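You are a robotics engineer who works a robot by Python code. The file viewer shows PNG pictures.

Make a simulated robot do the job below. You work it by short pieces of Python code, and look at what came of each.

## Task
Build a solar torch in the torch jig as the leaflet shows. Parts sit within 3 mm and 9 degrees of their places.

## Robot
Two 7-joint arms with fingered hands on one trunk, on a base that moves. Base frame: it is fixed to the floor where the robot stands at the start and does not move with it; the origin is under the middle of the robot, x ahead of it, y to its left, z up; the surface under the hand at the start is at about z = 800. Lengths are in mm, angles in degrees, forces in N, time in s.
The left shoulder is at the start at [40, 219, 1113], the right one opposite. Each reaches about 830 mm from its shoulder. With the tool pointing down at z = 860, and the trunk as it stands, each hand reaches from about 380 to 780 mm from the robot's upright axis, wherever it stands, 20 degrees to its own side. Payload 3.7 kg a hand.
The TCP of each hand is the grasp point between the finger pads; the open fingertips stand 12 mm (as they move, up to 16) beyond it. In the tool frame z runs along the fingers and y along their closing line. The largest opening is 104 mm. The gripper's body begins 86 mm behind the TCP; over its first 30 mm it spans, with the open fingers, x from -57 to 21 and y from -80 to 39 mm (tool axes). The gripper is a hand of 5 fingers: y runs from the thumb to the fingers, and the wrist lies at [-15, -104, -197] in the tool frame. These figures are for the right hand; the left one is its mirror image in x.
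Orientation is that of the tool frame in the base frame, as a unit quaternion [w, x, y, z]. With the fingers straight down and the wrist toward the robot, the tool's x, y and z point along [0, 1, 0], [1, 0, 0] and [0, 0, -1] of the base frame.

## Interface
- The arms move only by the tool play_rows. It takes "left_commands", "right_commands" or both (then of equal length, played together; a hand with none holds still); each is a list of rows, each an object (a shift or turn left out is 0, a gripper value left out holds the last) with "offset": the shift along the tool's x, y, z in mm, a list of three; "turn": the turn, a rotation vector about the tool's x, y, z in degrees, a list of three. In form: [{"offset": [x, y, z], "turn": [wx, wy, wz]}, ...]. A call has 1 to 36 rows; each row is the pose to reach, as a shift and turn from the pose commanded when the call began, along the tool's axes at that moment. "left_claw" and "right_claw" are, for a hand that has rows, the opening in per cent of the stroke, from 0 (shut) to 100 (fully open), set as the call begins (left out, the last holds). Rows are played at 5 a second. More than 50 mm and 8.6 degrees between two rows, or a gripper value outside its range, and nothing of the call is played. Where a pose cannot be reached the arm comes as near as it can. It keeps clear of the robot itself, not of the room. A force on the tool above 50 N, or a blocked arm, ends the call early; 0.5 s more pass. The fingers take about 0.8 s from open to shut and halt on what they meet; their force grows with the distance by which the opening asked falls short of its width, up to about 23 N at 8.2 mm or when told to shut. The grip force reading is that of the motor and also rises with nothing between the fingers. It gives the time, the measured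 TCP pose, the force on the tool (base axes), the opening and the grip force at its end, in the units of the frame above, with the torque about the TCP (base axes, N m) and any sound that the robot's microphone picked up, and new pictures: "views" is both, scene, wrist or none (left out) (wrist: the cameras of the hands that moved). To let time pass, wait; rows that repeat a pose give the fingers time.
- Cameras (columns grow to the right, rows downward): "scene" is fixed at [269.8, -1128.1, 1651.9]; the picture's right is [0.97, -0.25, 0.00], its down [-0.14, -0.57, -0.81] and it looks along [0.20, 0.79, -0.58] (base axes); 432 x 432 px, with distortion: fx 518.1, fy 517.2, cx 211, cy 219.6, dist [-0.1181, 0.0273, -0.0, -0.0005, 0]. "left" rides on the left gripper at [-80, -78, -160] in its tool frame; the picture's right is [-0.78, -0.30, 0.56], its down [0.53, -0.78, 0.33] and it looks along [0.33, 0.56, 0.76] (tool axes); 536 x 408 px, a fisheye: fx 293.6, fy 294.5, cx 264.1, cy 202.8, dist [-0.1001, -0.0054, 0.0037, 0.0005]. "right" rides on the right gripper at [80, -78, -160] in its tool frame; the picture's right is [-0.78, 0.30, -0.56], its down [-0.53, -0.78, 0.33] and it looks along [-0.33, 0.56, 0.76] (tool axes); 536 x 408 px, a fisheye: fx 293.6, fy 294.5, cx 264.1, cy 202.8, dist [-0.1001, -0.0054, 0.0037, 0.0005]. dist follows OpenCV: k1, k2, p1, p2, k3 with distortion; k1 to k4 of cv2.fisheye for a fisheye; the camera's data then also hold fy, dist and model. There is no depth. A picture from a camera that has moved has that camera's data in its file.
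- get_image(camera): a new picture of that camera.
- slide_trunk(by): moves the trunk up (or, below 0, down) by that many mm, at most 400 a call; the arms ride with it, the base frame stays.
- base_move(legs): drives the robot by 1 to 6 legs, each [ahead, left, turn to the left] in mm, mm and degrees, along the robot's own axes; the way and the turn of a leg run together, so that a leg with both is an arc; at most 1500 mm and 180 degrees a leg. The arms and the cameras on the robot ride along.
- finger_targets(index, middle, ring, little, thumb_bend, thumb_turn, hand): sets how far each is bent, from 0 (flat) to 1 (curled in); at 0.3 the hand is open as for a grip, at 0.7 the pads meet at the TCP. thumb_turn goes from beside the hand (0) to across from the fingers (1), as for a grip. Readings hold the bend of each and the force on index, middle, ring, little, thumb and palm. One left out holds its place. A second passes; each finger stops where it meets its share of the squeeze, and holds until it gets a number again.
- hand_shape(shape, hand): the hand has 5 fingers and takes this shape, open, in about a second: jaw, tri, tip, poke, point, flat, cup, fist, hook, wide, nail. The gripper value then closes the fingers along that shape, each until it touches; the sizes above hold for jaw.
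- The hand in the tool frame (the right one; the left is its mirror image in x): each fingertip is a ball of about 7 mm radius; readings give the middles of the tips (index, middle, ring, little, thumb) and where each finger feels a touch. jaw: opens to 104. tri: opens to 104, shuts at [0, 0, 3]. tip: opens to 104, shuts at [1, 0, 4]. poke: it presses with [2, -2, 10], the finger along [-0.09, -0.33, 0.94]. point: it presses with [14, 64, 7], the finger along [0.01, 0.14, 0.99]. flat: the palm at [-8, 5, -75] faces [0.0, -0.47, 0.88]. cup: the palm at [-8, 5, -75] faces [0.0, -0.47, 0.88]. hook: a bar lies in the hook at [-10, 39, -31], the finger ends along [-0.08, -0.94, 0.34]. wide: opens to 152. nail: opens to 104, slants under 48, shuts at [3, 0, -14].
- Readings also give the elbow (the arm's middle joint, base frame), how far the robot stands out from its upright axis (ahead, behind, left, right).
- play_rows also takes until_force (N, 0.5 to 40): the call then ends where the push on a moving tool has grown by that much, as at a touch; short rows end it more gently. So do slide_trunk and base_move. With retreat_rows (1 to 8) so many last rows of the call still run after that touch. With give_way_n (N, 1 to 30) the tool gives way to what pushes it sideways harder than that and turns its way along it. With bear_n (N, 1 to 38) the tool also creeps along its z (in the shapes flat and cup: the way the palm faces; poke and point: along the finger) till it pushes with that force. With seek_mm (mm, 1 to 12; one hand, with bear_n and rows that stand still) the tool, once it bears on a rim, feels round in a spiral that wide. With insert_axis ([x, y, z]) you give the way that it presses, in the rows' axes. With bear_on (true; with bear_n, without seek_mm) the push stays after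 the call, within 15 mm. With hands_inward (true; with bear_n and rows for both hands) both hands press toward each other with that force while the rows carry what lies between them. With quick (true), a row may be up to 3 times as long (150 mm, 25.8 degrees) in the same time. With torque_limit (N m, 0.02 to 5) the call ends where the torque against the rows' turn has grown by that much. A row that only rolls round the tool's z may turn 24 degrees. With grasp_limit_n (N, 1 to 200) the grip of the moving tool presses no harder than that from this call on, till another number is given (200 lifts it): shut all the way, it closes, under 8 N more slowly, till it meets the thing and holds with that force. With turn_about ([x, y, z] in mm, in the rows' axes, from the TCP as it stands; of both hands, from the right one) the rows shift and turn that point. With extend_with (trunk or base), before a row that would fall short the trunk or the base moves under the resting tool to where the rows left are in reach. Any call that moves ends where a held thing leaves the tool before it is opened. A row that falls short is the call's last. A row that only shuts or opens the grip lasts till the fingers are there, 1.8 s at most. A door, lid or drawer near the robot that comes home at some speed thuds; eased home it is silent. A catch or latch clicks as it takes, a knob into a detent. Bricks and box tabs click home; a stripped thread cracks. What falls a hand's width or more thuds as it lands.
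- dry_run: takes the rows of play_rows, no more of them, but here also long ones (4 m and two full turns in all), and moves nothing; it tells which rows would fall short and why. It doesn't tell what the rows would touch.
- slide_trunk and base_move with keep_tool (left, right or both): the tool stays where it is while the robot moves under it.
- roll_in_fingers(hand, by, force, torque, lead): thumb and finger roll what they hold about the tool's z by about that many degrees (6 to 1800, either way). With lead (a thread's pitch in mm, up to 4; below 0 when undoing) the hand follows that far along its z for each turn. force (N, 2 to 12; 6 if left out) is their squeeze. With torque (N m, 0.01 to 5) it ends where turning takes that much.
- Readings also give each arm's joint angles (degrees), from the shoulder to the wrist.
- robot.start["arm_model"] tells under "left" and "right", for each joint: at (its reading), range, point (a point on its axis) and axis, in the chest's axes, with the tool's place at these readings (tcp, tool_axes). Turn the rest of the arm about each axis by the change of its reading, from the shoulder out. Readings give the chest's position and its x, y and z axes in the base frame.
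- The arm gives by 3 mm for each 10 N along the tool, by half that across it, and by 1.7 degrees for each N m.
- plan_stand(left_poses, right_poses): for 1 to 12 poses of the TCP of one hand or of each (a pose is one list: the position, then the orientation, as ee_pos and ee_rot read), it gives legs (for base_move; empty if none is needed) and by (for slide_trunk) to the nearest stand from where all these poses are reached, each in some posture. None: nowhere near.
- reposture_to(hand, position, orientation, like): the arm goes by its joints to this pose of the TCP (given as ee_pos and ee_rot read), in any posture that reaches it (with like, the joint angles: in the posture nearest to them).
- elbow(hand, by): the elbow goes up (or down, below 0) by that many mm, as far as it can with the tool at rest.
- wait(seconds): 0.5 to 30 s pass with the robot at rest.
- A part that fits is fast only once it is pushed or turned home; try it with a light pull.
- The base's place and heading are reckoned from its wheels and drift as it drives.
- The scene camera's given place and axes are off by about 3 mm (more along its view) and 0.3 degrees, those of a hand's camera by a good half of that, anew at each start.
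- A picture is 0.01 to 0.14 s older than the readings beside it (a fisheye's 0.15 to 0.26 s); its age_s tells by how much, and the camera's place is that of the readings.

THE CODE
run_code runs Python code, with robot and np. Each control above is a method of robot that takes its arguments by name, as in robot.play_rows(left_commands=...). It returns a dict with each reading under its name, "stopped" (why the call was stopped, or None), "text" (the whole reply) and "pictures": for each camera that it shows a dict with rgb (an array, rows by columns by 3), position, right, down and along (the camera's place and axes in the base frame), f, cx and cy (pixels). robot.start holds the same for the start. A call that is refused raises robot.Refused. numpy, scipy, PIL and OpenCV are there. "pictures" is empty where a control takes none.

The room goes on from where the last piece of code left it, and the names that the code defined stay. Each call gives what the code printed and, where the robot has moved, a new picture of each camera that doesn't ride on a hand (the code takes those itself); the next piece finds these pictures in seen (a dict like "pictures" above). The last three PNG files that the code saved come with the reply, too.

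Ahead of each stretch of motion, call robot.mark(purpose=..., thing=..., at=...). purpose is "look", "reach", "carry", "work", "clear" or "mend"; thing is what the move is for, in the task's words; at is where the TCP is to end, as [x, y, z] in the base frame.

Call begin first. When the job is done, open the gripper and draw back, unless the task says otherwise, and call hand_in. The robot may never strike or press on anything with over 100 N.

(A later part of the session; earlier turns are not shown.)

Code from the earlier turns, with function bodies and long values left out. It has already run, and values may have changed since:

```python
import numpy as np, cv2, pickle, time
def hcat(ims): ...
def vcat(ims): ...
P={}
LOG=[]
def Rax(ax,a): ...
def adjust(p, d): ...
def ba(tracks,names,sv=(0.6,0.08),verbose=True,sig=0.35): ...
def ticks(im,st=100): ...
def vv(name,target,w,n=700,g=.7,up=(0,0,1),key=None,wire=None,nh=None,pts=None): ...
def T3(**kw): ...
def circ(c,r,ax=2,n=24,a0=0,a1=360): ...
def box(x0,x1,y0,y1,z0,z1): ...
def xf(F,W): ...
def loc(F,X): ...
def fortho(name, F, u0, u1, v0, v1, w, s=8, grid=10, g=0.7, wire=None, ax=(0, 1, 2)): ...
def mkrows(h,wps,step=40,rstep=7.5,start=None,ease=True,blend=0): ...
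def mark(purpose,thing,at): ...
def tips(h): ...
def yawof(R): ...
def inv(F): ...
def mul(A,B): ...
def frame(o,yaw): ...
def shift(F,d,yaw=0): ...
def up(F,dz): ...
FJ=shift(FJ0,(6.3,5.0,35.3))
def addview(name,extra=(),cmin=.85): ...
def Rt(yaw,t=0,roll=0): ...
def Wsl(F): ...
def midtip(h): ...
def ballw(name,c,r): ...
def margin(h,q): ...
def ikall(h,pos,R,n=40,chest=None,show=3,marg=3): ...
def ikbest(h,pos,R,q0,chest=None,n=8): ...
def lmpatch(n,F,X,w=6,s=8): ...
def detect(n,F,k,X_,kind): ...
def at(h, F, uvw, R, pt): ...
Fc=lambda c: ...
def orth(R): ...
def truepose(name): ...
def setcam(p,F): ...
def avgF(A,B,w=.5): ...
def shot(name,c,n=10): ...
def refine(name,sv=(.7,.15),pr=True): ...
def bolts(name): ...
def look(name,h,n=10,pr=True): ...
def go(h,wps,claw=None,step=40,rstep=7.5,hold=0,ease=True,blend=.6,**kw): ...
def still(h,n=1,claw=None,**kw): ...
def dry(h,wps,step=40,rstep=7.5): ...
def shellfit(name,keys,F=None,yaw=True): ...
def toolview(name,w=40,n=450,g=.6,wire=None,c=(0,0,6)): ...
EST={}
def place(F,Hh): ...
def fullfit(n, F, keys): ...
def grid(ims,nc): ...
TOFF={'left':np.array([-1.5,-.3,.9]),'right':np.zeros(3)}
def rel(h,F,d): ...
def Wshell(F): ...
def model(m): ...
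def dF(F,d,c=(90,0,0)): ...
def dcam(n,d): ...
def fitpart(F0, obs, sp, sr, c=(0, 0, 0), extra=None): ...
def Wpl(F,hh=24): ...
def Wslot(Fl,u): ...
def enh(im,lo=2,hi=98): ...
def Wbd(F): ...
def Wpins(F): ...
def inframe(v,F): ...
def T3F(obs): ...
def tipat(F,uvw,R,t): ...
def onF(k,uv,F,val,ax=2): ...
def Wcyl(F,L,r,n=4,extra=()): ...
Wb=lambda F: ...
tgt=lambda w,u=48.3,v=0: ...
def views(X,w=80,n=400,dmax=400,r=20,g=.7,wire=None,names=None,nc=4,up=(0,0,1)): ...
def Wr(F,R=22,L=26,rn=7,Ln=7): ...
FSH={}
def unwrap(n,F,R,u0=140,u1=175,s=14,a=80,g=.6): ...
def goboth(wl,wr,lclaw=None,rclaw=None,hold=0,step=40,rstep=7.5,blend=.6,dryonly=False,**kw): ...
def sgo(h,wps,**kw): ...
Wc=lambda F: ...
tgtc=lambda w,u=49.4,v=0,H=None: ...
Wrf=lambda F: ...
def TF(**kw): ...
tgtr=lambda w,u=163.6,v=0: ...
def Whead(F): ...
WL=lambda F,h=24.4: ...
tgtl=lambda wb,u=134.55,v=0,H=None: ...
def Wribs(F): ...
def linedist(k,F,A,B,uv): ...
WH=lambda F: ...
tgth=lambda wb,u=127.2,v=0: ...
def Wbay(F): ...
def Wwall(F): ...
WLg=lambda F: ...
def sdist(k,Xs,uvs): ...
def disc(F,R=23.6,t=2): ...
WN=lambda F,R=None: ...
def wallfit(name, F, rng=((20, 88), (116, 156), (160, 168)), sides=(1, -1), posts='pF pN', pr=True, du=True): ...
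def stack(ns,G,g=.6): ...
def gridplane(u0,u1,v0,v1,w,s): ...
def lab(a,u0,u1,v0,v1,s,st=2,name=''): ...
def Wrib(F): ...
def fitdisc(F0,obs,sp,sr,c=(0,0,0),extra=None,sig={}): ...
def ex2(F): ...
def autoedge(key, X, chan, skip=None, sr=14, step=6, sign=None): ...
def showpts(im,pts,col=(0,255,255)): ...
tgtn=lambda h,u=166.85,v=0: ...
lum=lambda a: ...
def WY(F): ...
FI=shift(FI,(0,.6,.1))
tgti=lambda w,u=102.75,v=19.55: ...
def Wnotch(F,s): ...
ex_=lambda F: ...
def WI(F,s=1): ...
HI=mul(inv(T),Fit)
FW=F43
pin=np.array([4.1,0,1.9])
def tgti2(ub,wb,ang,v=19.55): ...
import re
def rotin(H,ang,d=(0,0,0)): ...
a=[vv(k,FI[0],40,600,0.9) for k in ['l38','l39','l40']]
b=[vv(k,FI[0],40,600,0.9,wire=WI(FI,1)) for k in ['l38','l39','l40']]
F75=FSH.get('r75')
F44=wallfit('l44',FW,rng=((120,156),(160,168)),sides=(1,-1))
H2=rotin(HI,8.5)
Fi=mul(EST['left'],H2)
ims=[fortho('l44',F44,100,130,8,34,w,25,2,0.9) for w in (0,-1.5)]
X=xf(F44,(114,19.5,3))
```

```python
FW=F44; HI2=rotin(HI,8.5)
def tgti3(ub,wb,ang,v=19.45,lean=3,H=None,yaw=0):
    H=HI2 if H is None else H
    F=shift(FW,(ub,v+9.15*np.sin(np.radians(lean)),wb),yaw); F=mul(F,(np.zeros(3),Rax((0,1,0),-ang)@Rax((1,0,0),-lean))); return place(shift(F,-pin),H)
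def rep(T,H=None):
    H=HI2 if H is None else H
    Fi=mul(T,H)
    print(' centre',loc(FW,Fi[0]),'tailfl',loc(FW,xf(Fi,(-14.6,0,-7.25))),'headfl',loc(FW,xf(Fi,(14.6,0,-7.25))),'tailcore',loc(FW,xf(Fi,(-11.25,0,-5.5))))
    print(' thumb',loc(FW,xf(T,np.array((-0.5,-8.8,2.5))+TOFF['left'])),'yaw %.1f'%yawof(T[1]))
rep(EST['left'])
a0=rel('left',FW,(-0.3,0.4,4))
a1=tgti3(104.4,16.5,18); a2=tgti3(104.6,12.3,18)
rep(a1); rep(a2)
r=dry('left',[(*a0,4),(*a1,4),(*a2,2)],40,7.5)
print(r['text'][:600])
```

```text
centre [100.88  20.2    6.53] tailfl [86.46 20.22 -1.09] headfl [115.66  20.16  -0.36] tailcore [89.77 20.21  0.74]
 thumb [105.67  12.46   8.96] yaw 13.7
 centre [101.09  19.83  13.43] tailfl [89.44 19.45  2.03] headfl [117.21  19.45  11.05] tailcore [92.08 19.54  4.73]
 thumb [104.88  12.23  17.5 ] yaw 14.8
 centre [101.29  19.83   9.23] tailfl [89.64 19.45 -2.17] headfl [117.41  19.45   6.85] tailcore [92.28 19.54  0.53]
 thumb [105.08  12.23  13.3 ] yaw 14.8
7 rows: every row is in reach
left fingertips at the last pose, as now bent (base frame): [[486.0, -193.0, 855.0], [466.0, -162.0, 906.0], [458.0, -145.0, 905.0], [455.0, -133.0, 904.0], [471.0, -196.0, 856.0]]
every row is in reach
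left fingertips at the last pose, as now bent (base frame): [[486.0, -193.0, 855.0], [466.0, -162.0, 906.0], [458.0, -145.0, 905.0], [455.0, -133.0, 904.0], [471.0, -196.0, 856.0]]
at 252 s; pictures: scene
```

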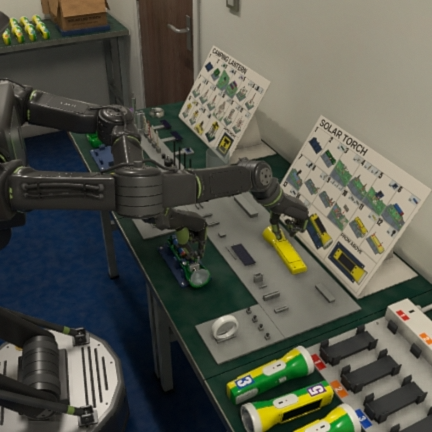

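```python
mark('mend','far side insert',list(map(float,a2[0])))
a1=tgti3(104.7,16.5,18)
r=go('left',[(*a0,4),(*a1,4)],rstep=6,hold=1)
tp=look('l45','left')
F45=wallfit('l45',FW,rng=((120,156),(160,168)),sides=(1,-1))
F45b=wallfit('l45',FW,rng=((20,88),(116,156),(160,168)),sides=(-1,))
print(loc(FW,xf(F45,(90,19.55,0))),loc(FW,xf(F45b,(90,19.55,0))))
rep(EST['left'])
ims=[toolview(k,34,750,0.9,c=(0,-1,6)) for k in ['l44','l45']]
ims2=[toolview(k,34,750,0.9,c=(0,-1,6),wire=WI(HI2,1)) for k in ['l44','l45']]
vcat([hcat([enh(i,1,99.7) for i in ims]),hcat(ims2)]).save('a.png')
```

```text
[253.3] stop=None pos=[479.4, -191.8, 862.8] F=[-0.7, -1.1, 0.4] T=[0.04, 0.0, 0.0] gap=0.0 gf=4.7 ff=[4.6, 0.0, 0.0, 0.0, 4.6, 0.0]
    left joints allow a turn about the tool's z of: [160.0, -60.0]
l45 70 before 0.64 after 0.25 [ 0.35 -0.6   0.43  0.03  0.38  0.11]
  true [ 478.86 -191.03  862.51] bias [-0.54  0.77 -0.29] yaw 14.7 bolts 1
l45 27 shell [ 1.41 -0.87 -1.72] yaw -0.74 rms 0.23
l45 25 shell [ 1.38 -0.72 -1.72] yaw -0.83 rms 0.14
[89.98 19.68  0.  ] [89.98 19.79  0.  ]
 centre [101.43  20.05  13.17] tailfl [89.71 19.7   1.85] headfl [117.54  19.65  10.69] tailcore [92.37 19.78  4.53]
 thumb [105.25  12.44  17.21] yaw 14.7
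at 253 s; pictures: scene, a.png
```

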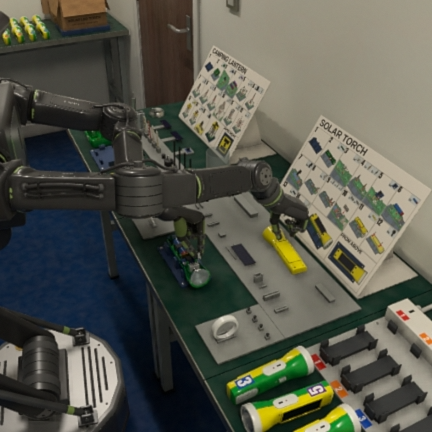

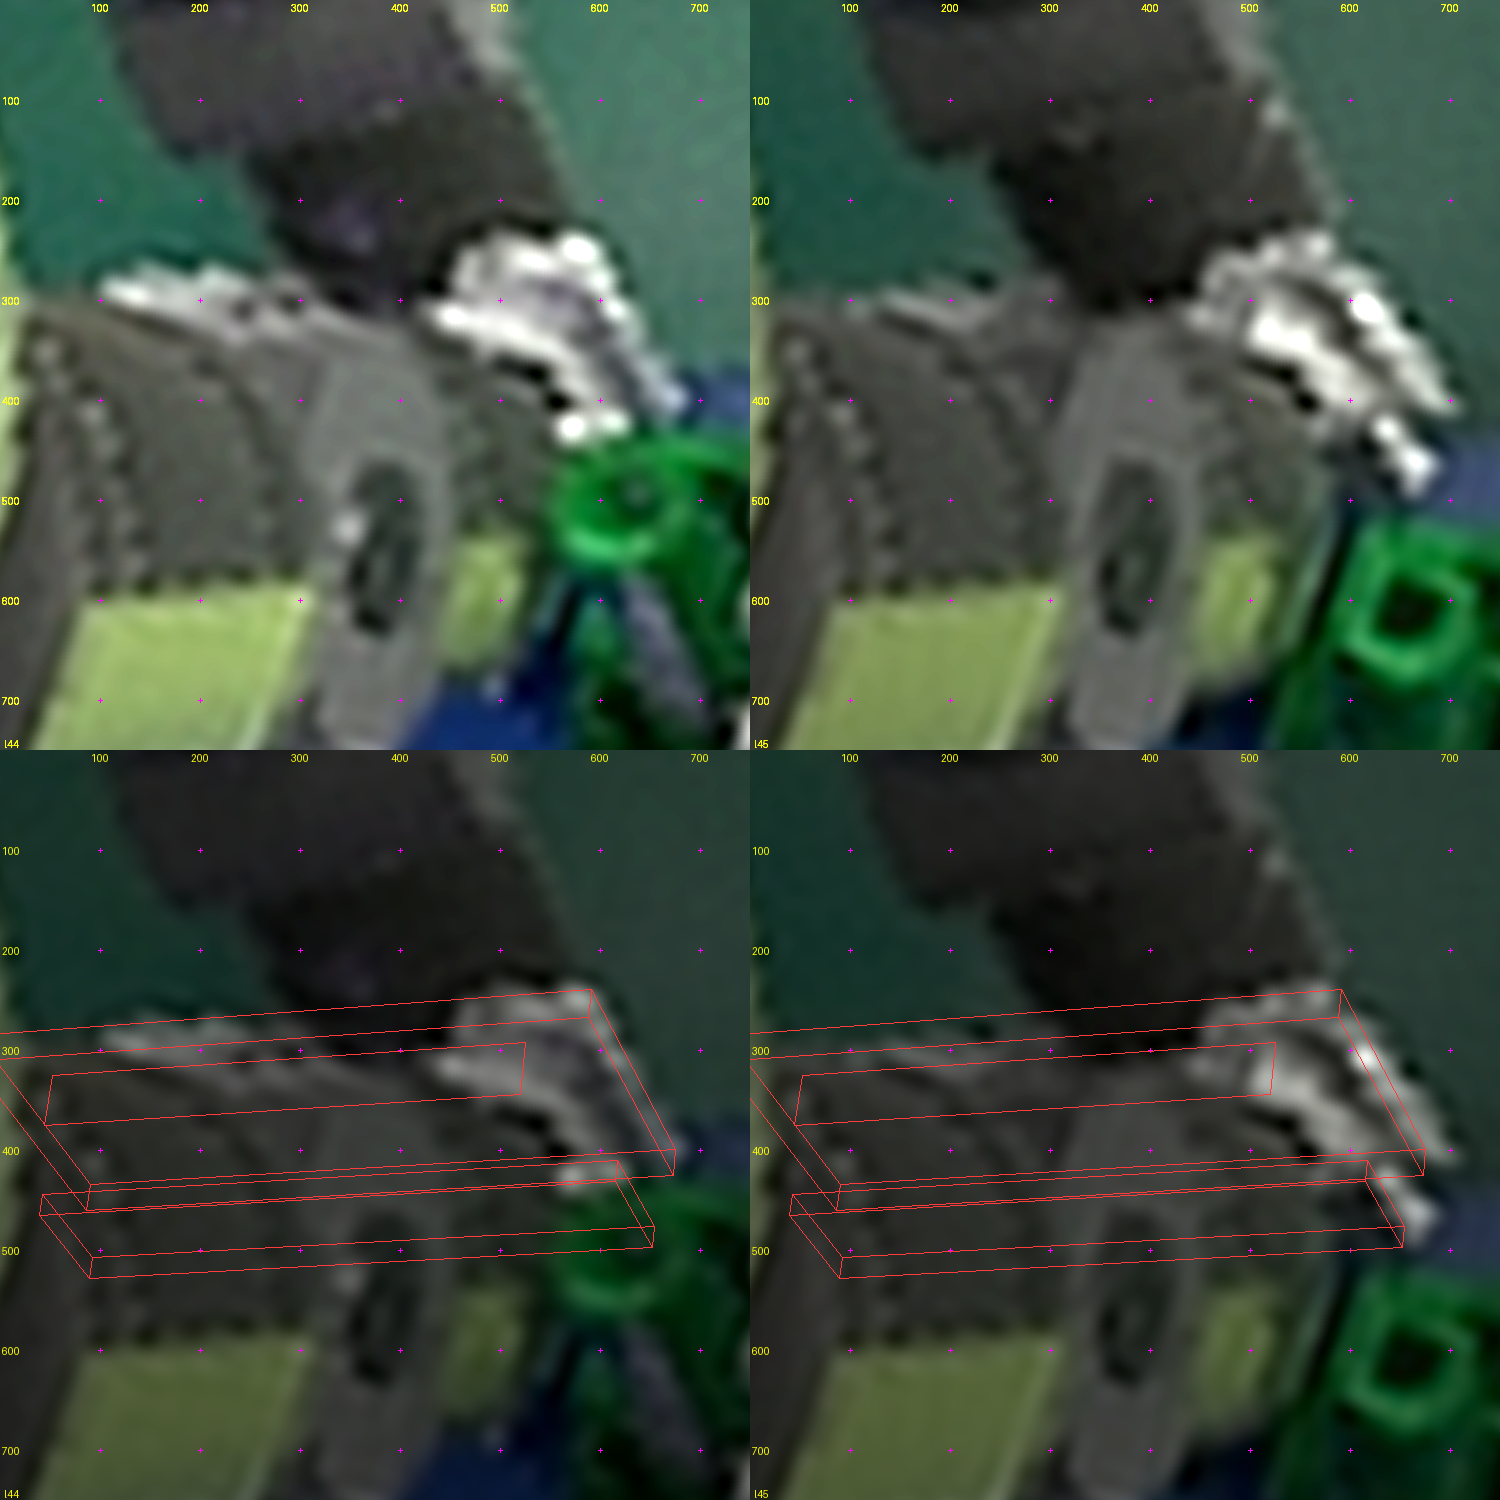

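```python
ims=[toolview('l45',22,450,0.9,c=(-6,-1,8),wire=WI(rotin(HI,a),1)) for a in (0,3,6)]+[toolview('l43',22,450,0.9,c=(-6,-1,8),wire=WI(HI,1))]
ims0=[enh(toolview(k,22,450,0.9,c=(-6,-1,8)),1,99.8) for k in ('l45','l44','l42','l43')]
vcat([hcat(ims0),hcat(ims)]).save('a.png')
for a in (0,3,6): rep(EST['left'],rotin(HI,a))
```

```text
centre [101.92  20.02  12.71] tailfl [92.   19.56 -0.21] headfl [118.22  19.74  12.64] tailcore [94.24 19.67  2.83]
 thumb [105.25  12.44  17.21] yaw 14.7
 centre [101.74  20.03  12.87] tailfl [91.15 19.6   0.48] headfl [118.01  19.71  11.94] tailcore [93.55 19.71  3.4 ]
 thumb [105.25  12.44  17.21] yaw 14.7
 centre [101.57  20.04  13.03] tailfl [90.35 19.65  1.21] headfl [117.77  19.68  11.25] tailcore [92.89 19.75  4.  ]
 thumb [105.25  12.44  17.21] yaw 14.7
at 253 s; pictures: a.png
```

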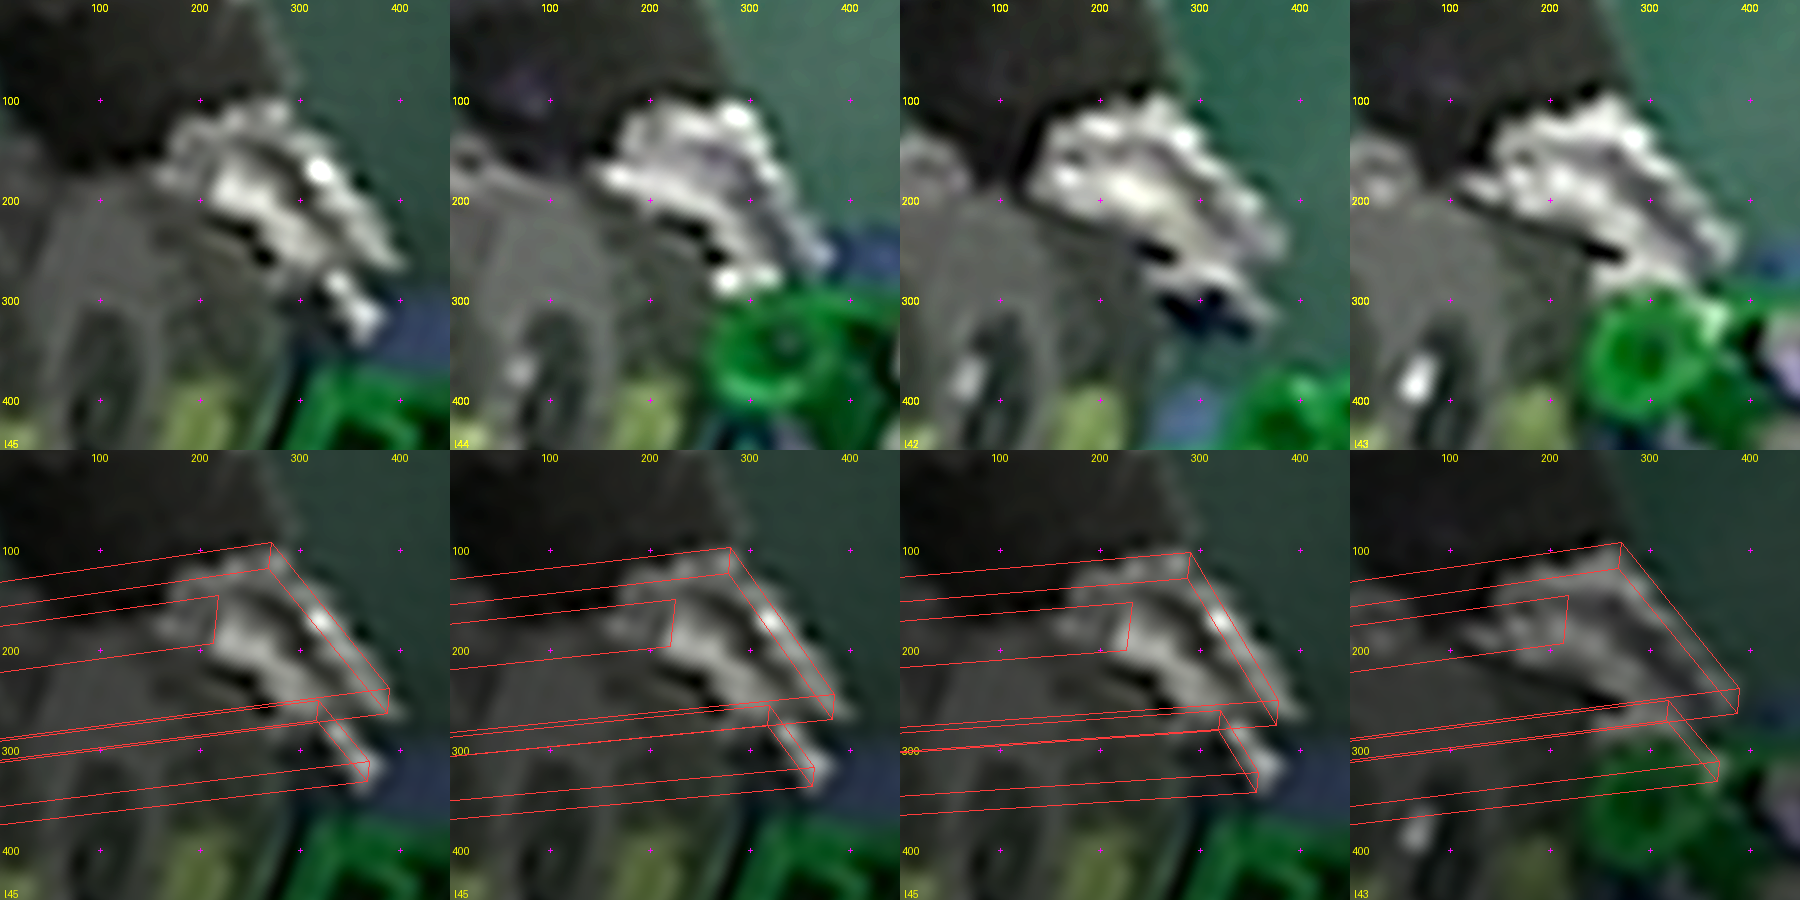

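```python
FW=avgF([F45,F45b]) if True else F45
HI2=shift(rotin(HI,2),(0.3,0,0))
rep(EST['left'])
b1=tgti3(104.9,14.4,14,v=19.45); b2=tgti3(104.9,11.2,14,v=19.45)
rep(b1); rep(b2)
mark('carry','far side insert',list(map(float,b2[0])))
r=sgo('left',[(*b1,3),(*b2,1.6)],rstep=5,hold=1)
tp=look('l46','left')
F46=wallfit('l46',FW,rng=((120,156),(160,168)),sides=(1,-1))
F46b=wallfit('l46',FW,rng=((20,88),(116,156),(160,168)),sides=(-1,))
print(loc(FW,xf(F46,(90,19.55,0))),loc(FW,xf(F46b,(90,19.55,0))))
rep(EST['left'])
ims=[toolview(k,34,750,0.9,c=(0,-1,6)) for k in ['l45','l46']]
ims2=[toolview(k,34,750,0.9,c=(0,-1,6),wire=WI(HI2,1)) for k in ['l45','l46']]
vcat([hcat([enh(i,1,99.7) for i in ims]),hcat(ims2)]).save('a.png')
```

```text
Traceback (most recent call last):
  File "code214", line 2, in <module>
    FW=avgF([F45,F45b]) if True else F45
       ~~~~^^^^^^^^^^^^
TypeError: avgF() missing 1 required positional argument: 'B'
at 253 s; pictures: none, as the robot has not moved
```

```python
FW=avgF(F45,F45b)
print(loc(FJ,xf(FW,(70,0,0))))
HI2=shift(rotin(HI,2),(0.3,0,0))
rep(EST['left'])
b1=tgti3(104.9,14.4,14,v=19.45); b2=tgti3(104.9,11.2,14,v=19.45)
rep(b1); rep(b2)
mark('carry','far side insert',list(map(float,b2[0])))
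r=sgo('left',[(*b1,3),(*b2,1.6)],rstep=5,hold=1)
tp=look('l46','left')
F46=wallfit('l46',FW,rng=((120,156),(160,168)),sides=(1,-1))
F46b=wallfit('l46',FW,rng=((20,88),(116,156),(160,168)),sides=(-1,))
print(loc(FW,xf(F46,(90,19.55,0))),loc(FW,xf(F46b,(90,19.55,0))))
rep(EST['left'])
ims=[toolview(k,34,750,0.9,c=(0,-1,6)) for k in ['l45','l46']]
ims2=[toolview(k,34,750,0.9,c=(0,-1,6),wire=WI(HI2,1)) for k in ['l45','l46']]
vcat([hcat([enh(i,1,99.7) for i in ims]),hcat(ims2)]).save('a.png')
```

```text
[71.4  -0.79 -1.72]
 centre [102.09  19.89  12.94] tailfl [91.72 19.41  0.37] headfl [118.37  19.66  12.29] tailcore [94.06 19.53  3.33]
 thumb [105.3   12.32  17.21] yaw 14.7
 centre [101.38  19.83  11.57] tailfl [88.97 19.45  1.01] headfl [117.3   19.45   8.07] tailcore [91.79 19.54  3.52]
 thumb [105.22  12.23  15.21] yaw 13.6
 centre [101.38  19.83   8.37] tailfl [88.97 19.45 -2.19] headfl [117.3   19.45   4.87] tailcore [91.79 19.54  0.32]
 thumb [105.22  12.23  12.01] yaw 13.6
6 rows: every row is in reach
left fingertips at the last pose, as now bent (base frame): [[486.0, -193.0, 854.0], [467.0, -171.0, 910.0], [460.0, -155.0, 912.0], [457.0, -142.0, 914.0], [471.0, -196.0, 855.0]]
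[254.8] stop=None pos=[478.9, -191.5, 858.2] F=[-0.2, 1.1, 0.7] T=[-0.02, -0.01, 0.03] gap=0.0 gf=4.6 ff=[4.6, 0.0, 0.0, 0.0, 4.6, 0.1]
    left joints allow a turn about the tool's z of: [140.0, -30.0]
l46 76 before 0.28 after 0.16 [-0.21  0.97 -0.03 -0.02 -0.16 -0.08]
  true [ 479.92 -191.73  857.96] bias [ 1.02 -0.23 -0.24] yaw 13.8 bolts 2
l46 26 shell [ 1.79 -1.2  -1.72] yaw -0.58 rms 0.17
l46 24 shell [ 1.69 -0.85 -1.72] yaw -0.81 rms 0.18
[90.33 19.22  0.  ] [90.3  19.49  0.  ]
 centre [101.76  20.82   8.35] tailfl [89.43 20.38 -2.3 ] headfl [117.7   20.5    4.99] tailcore [92.23 20.49  0.23]
 thumb [105.6   13.23  12.04] yaw 13.8
at 255 s; pictures: scene, a.png
```

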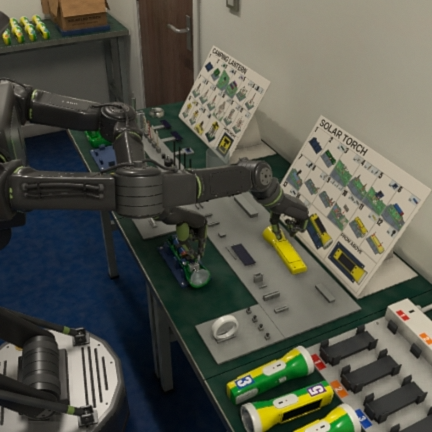

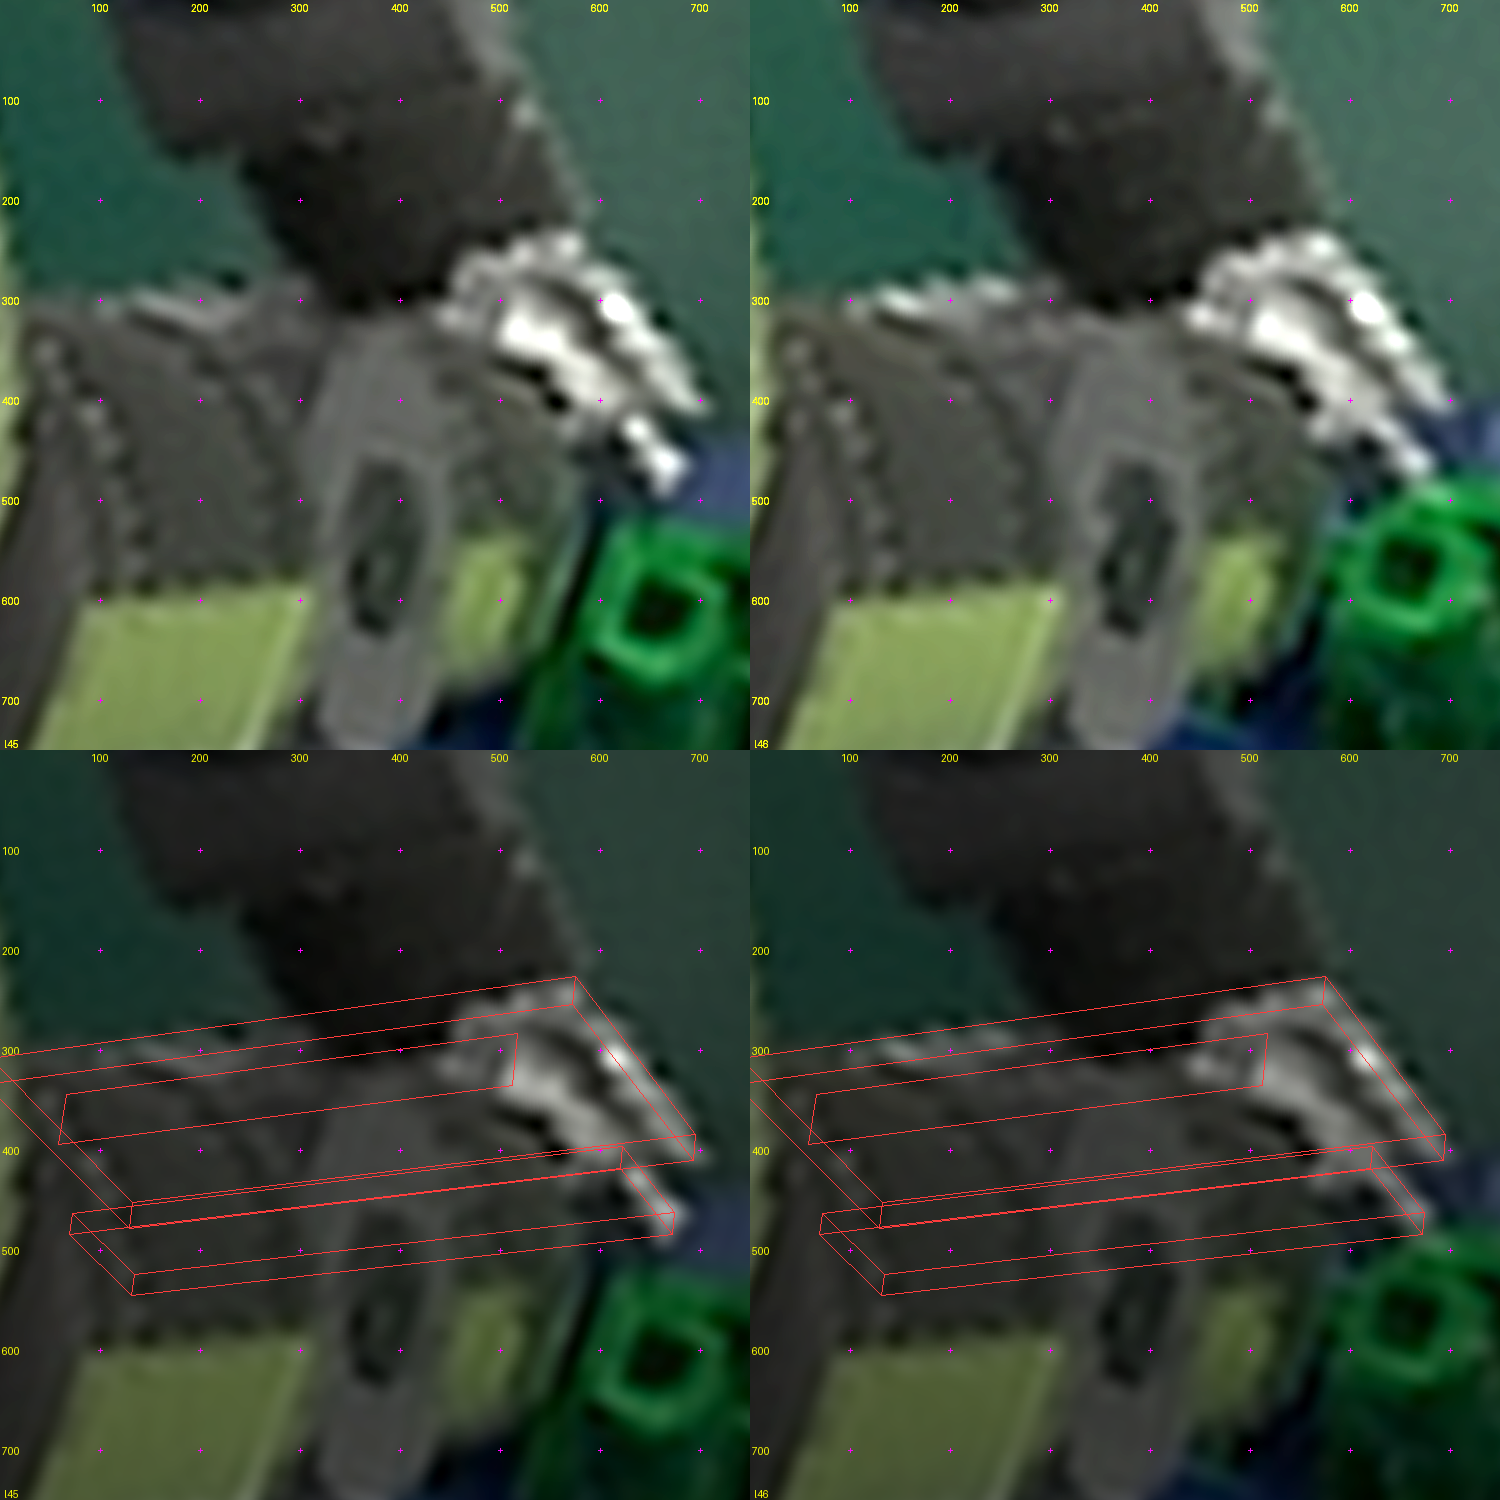

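```python
FWn=avgF(F46,F46b)
Fi=mul(EST['left'],HI2)
print(loc(FWn,xf(Fi,(-14.6,0,-7.25))),loc(FWn,xf(Fi,(14.6,0,-7.25))))
X=xf(FWn,(112,15,3))
posts=[xf(FWn,c) for s in (1,-1) for c in [circ((117.4,s*11,12.6),3.2)]] if False else []
hcat([vv('l46',X,60,850,0.8),vv('l46',X,60,850,0.8,wire=WI(Fi,1)+Wnotch(FWn,1)+Wnotch(FWn,-1)+Wwall(FWn)+Wshell(FWn))]).save('a.png')
hcat([vv('l45',X,60,850,0.8),vv('l45',X,60,850,0.8,wire=Wnotch(FW,1)+Wnotch(FW,-1)+Wwall(FW)+Wshell(FW))]).save('b.png')
```

```text
[89.11 20.58 -2.3 ] [117.39  20.64   4.99]
at 255 s; pictures: a.png, b.png
```

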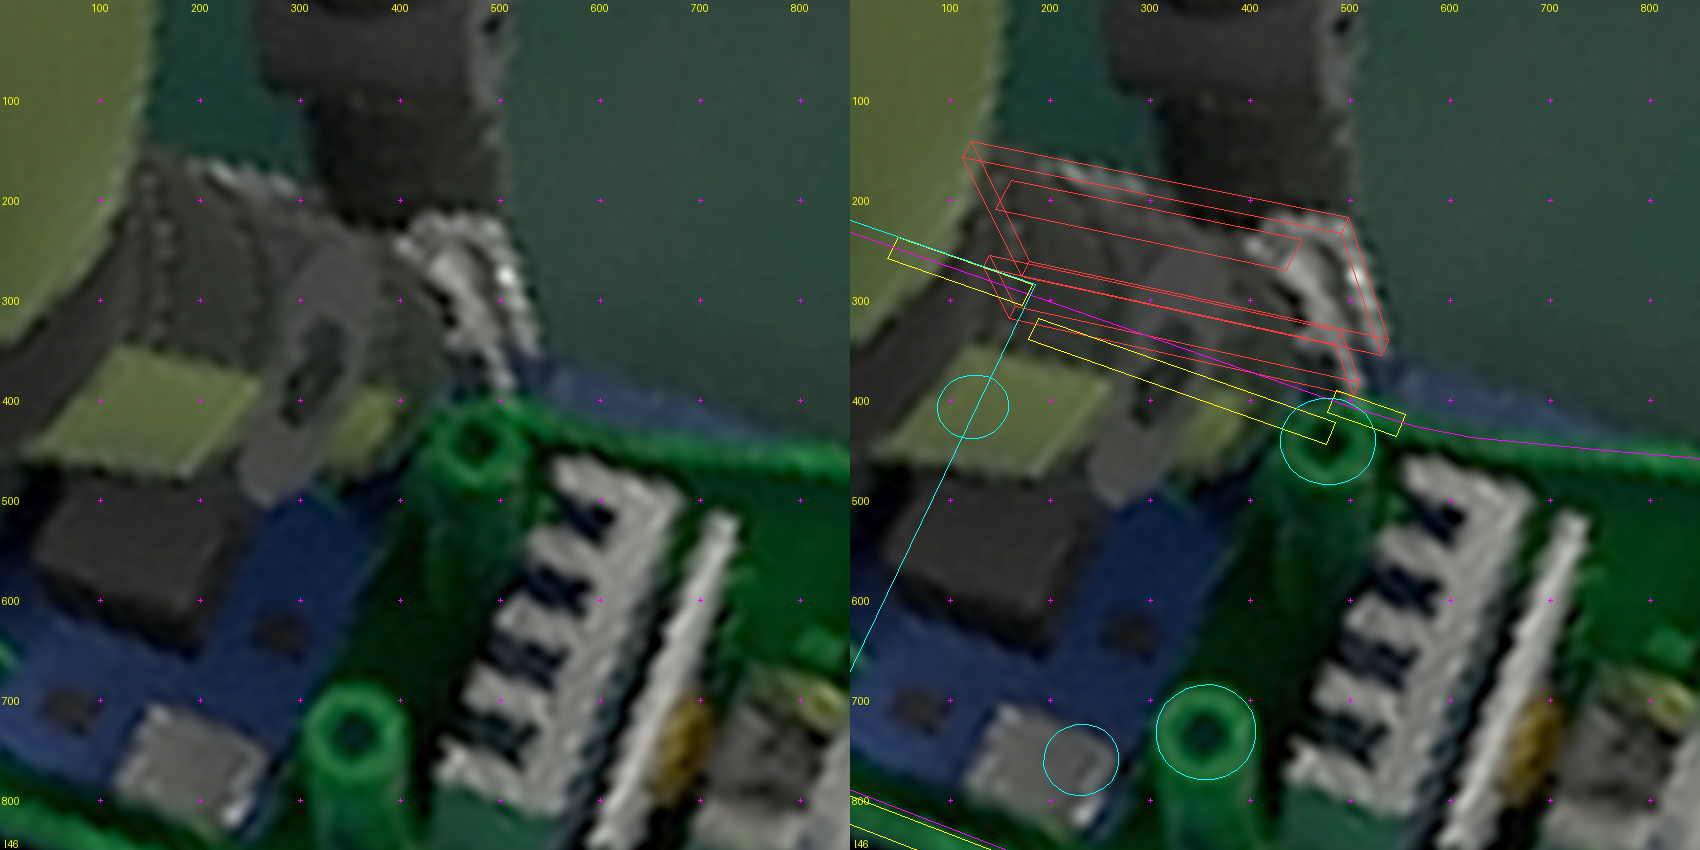

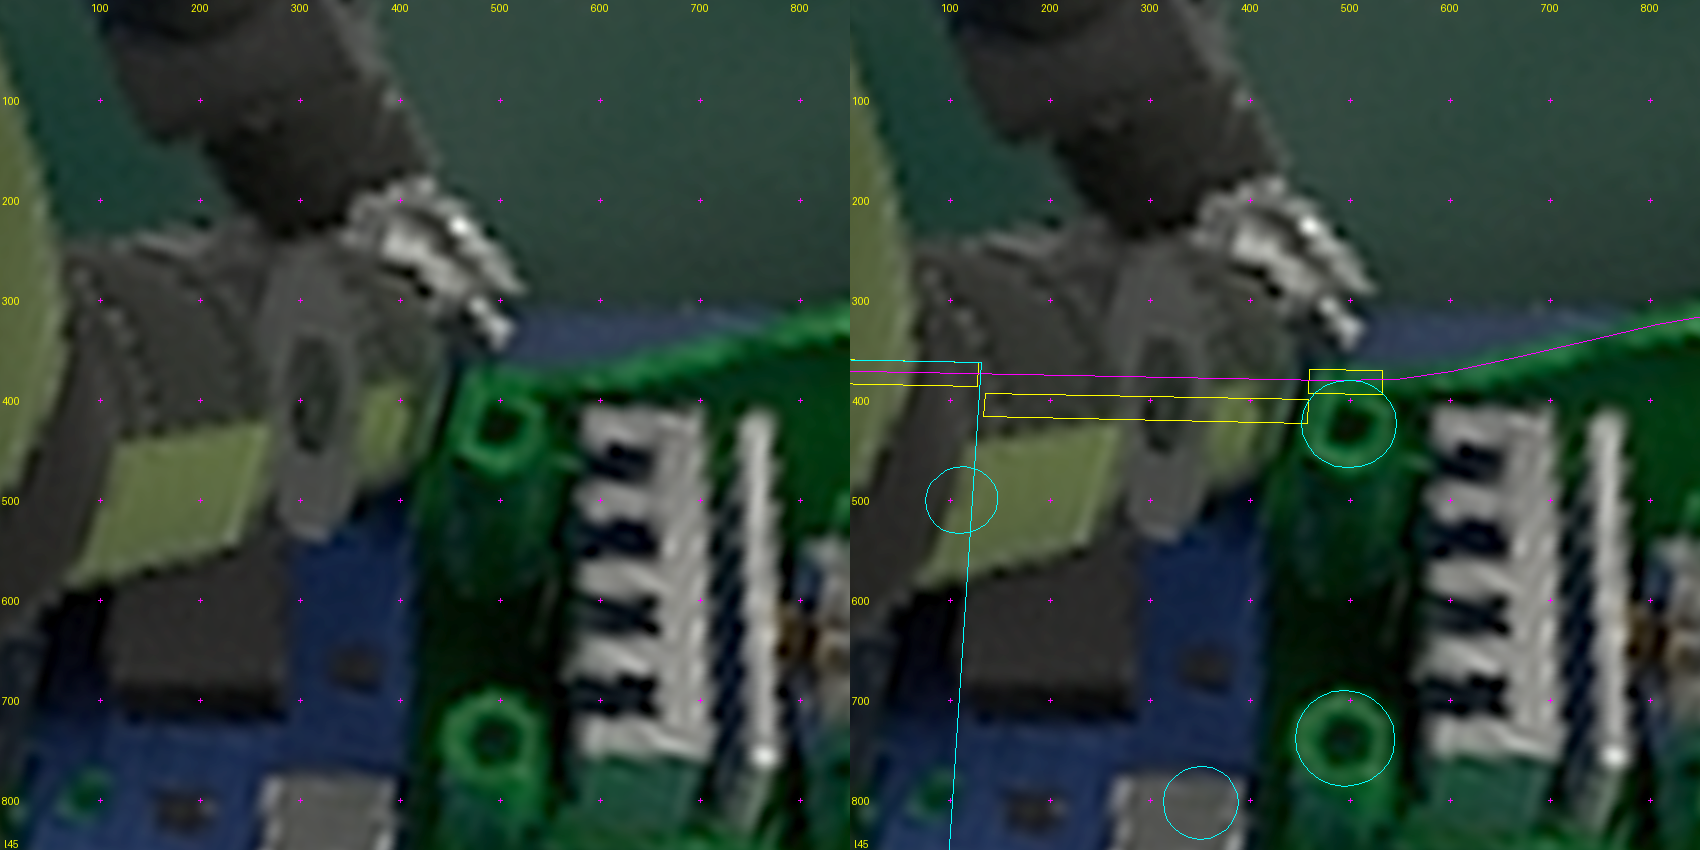

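```python
FW=FWn
c1=rel('left',FW,(-0.3,-1.1,-0.4))
r=sgo('left',[(*c1,3)],hold=1)
def chk(nm,prev,H):
    global FW
    look(nm,'left')
    Fa=wallfit(nm,FW,rng=((120,156),(160,168)),sides=(1,-1)); Fb=wallfit(nm,FW,rng=((20,88),(116,156),(160,168)),sides=(-1,))
    Fn=avgF(Fa,Fb); print('shell moved at notch',loc(FW,xf(Fn,(103,19.55,0)))-[103,19.55,0]); FW=Fn
    rep(EST['left'],H)
    ims=[toolview(k,34,750,0.9,c=(0,-1,6)) for k in [prev,nm]]
    ims2=[toolview(k,34,750,0.9,c=(0,-1,6),wire=WI(H,1)) for k in [prev,nm]]
    vcat([hcat([enh(i,1,99.7) for i in ims]),hcat(ims2)]).save('a.png')
chk('l47','l46',HI2)
```

```text
1 rows: every row is in reach
left fingertips at the last pose, as now bent (base frame): [[485.0, -193.0, 854.0], [466.0, -171.0, 910.0], [459.0, -155.0, 912.0], [456.0, -142.0, 914.0], [470.0, -196.0, 854.0]]
[255.3] stop=None pos=[478.4, -192.2, 856.5] F=[0.7, 0.9, 0.6] T=[-0.01, -0.01, 0.0] gap=0.0 gf=4.6 ff=[4.7, 0.1, 0.1, 0.0, 4.5, 0.0]
    left joints allow a turn about the tool's z of: [140.0, -30.0]
l47 74 before 0.41 after 0.14 [ 0.95  0.64 -0.09  0.01 -0.02  0.03]
  true [ 479.07 -191.25  857.09] bias [0.67 0.95 0.59] yaw 13.8 bolts 2
l47 25 shell [ 1.76 -1.14 -1.72] yaw -0.52 rms 0.23
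l47 22 shell [ 1.74 -0.8  -1.72] yaw -0.78 rms 0.15
shell moved at notch [-0.01  0.08  0.  ]
 centre [100.85  20.14   7.48] tailfl [88.53 19.74 -3.19] headfl [116.8   19.78   4.13] tailcore [91.33 19.83 -0.66]
 thumb [104.67  12.55  11.17] yaw 13.8
at 255 s; pictures: scene, a.png
```

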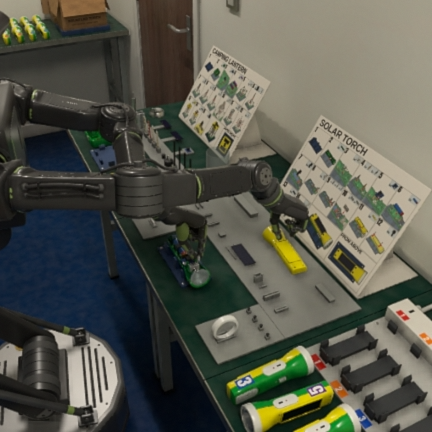

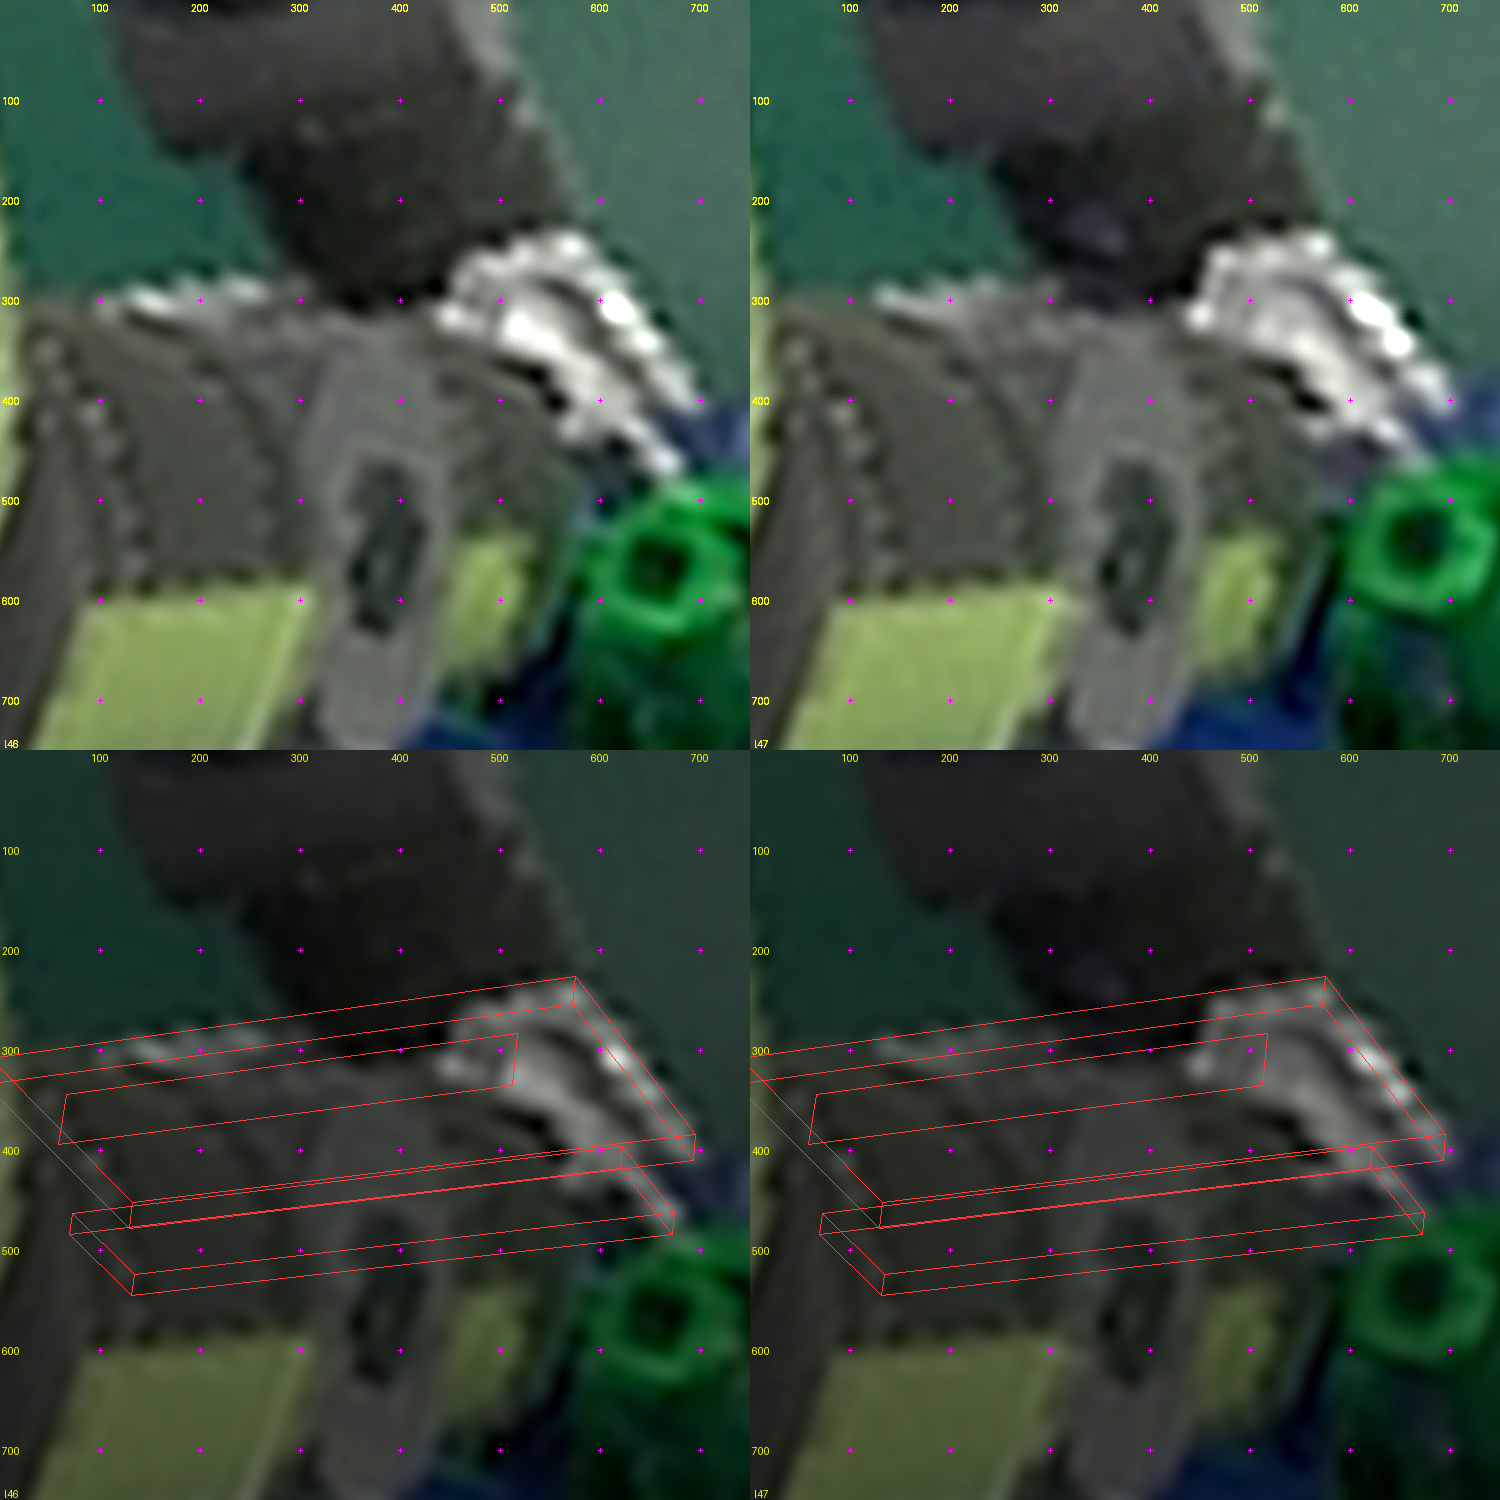

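```python
mark('clear','far side insert',list(map(float,rel('left',FW,(0,0,25))[0])))
c2=rel('left',FW,(0.4,0.0,1.2))
r=sgo('left',[(*c2,3)],claw=4.5,hold=1)
look('l48','left')
Fa=wallfit('l48',FW,rng=((120,156),(160,168)),sides=(1,-1))
Fs=shift(Fa,(102.75,19.55,0))
X=xf(Fa,(106,17,0))
hcat([vv('l48',X,50,850,0.8),vv('l48',X,50,850,0.8,wire=WI(Fs,1)+Wnotch(Fa,1)+Wwall(Fa))]).save('a.png')
```

```text
1 rows: every row is in reach
left fingertips at the last pose, as now bent (base frame): [[485.0, -194.0, 855.0], [466.0, -171.0, 911.0], [459.0, -155.0, 913.0], [456.0, -142.0, 915.0], [470.0, -197.0, 856.0]]
[256.2] stop=None pos=[480.3, -191.1, 859.0] F=[2.4, 0.4, 1.1] T=[0.02, -0.02, 0.01] gap=0.0 gf=0.1 ff=[0.9, 0.1, 0.1, 0.1, 2.6, 0.1]
    left joints allow a turn about the tool's z of: [140.0, -30.0]
l48 75 before 0.63 after 0.16 [ 0.51 -0.28  0.51  0.04 -0.04 -0.01]
  true [ 479.35 -191.04  858.03] bias [-0.95  0.06 -0.97] yaw 13.9 bolts 2
l48 26 shell [ 1.62 -0.94 -1.72] yaw -0.69 rms 0.18
at 256 s; pictures: scene, a.png
```

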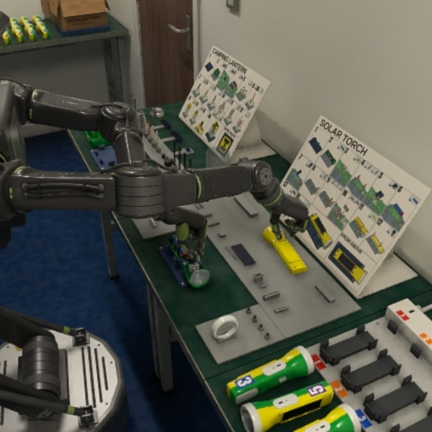

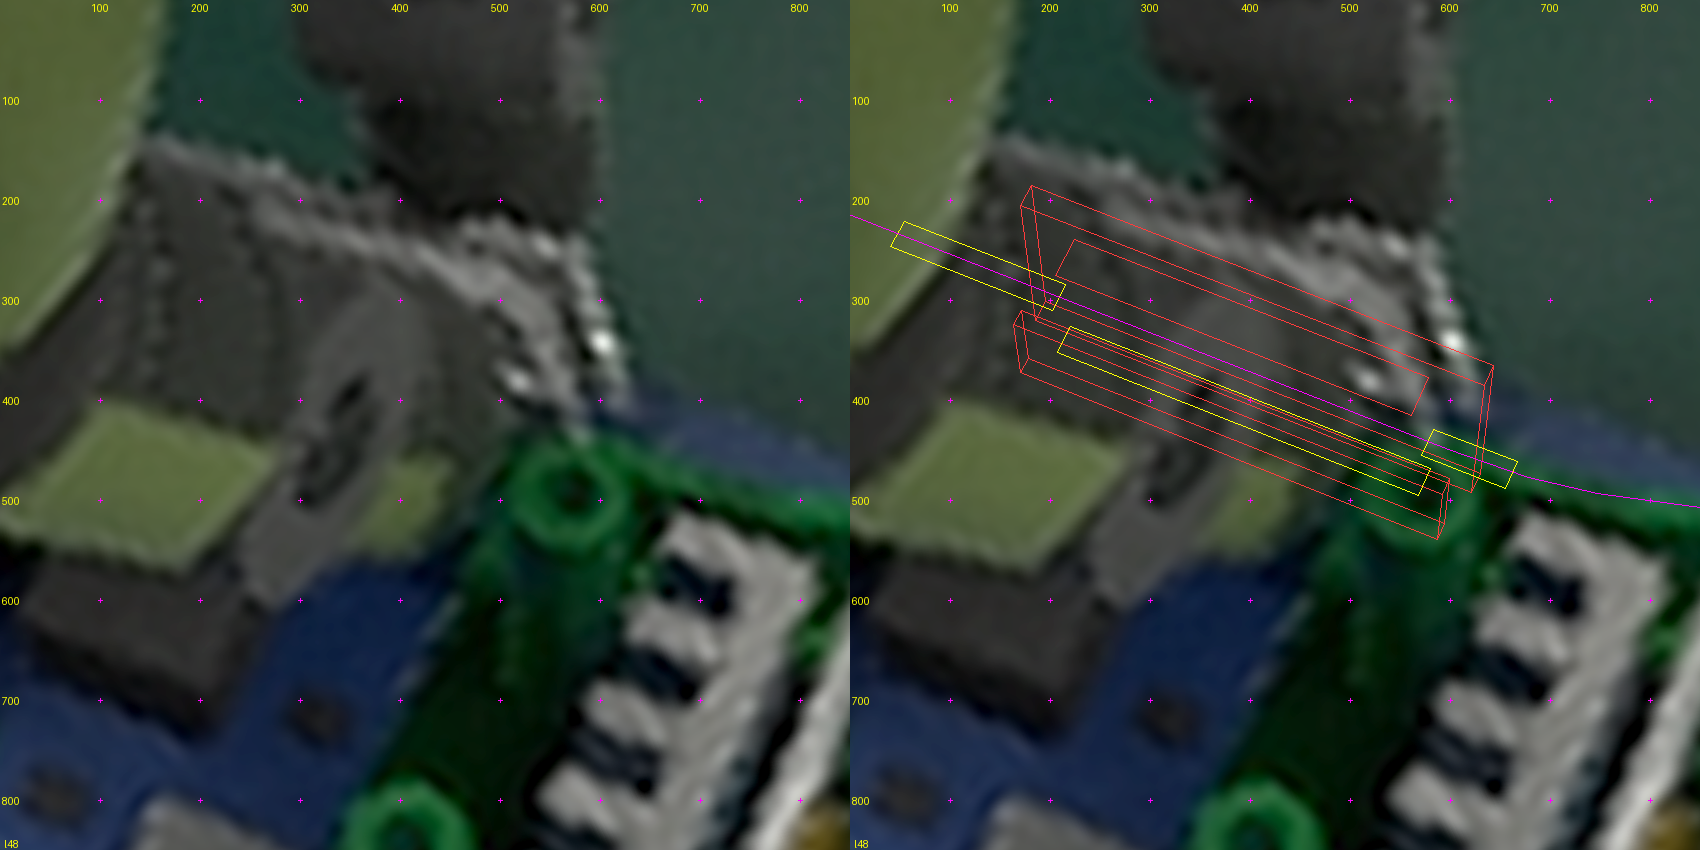

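```python
FW=Fa
rep(EST['left'],HI2)
ims=[toolview(k,34,750,0.9,c=(0,-1,6)) for k in ['l47','l48']]
ims2=[toolview(k,34,750,0.9,c=(0,-1,6),wire=WI(HI2,1)) for k in ['l47','l48']]
vcat([hcat([enh(i,1,99.7) for i in ims]),hcat(ims2)]).save('a.png')
print(re.findall('left_(?:fingertips|touch|bend).*',LOG[-1][2]))
```

```text
centre [100.8   20.46   8.42] tailfl [88.49 20.03 -2.25] headfl [116.75  20.12   5.08] tailcore [91.29 20.13  0.28]
 thumb [104.63  12.87  12.11] yaw 13.9
['left_bend: [0.66, 0.99, 1.0, 1.0, 0.67, 1.0]', 'left_fingertips: [[-1.9, 6.3, 5.2], [8.5, -2.7, -57.5], [24.7, -5.9, -64.0], [37.2, -6.0, -69.1], [-1.9, -10.9, 2.5]]', 'left_touch: [[-1.0, 0.0, 4.3], -, -, -, [2.4, -12.2, 4.5]]']
at 256 s; pictures: a.png
```

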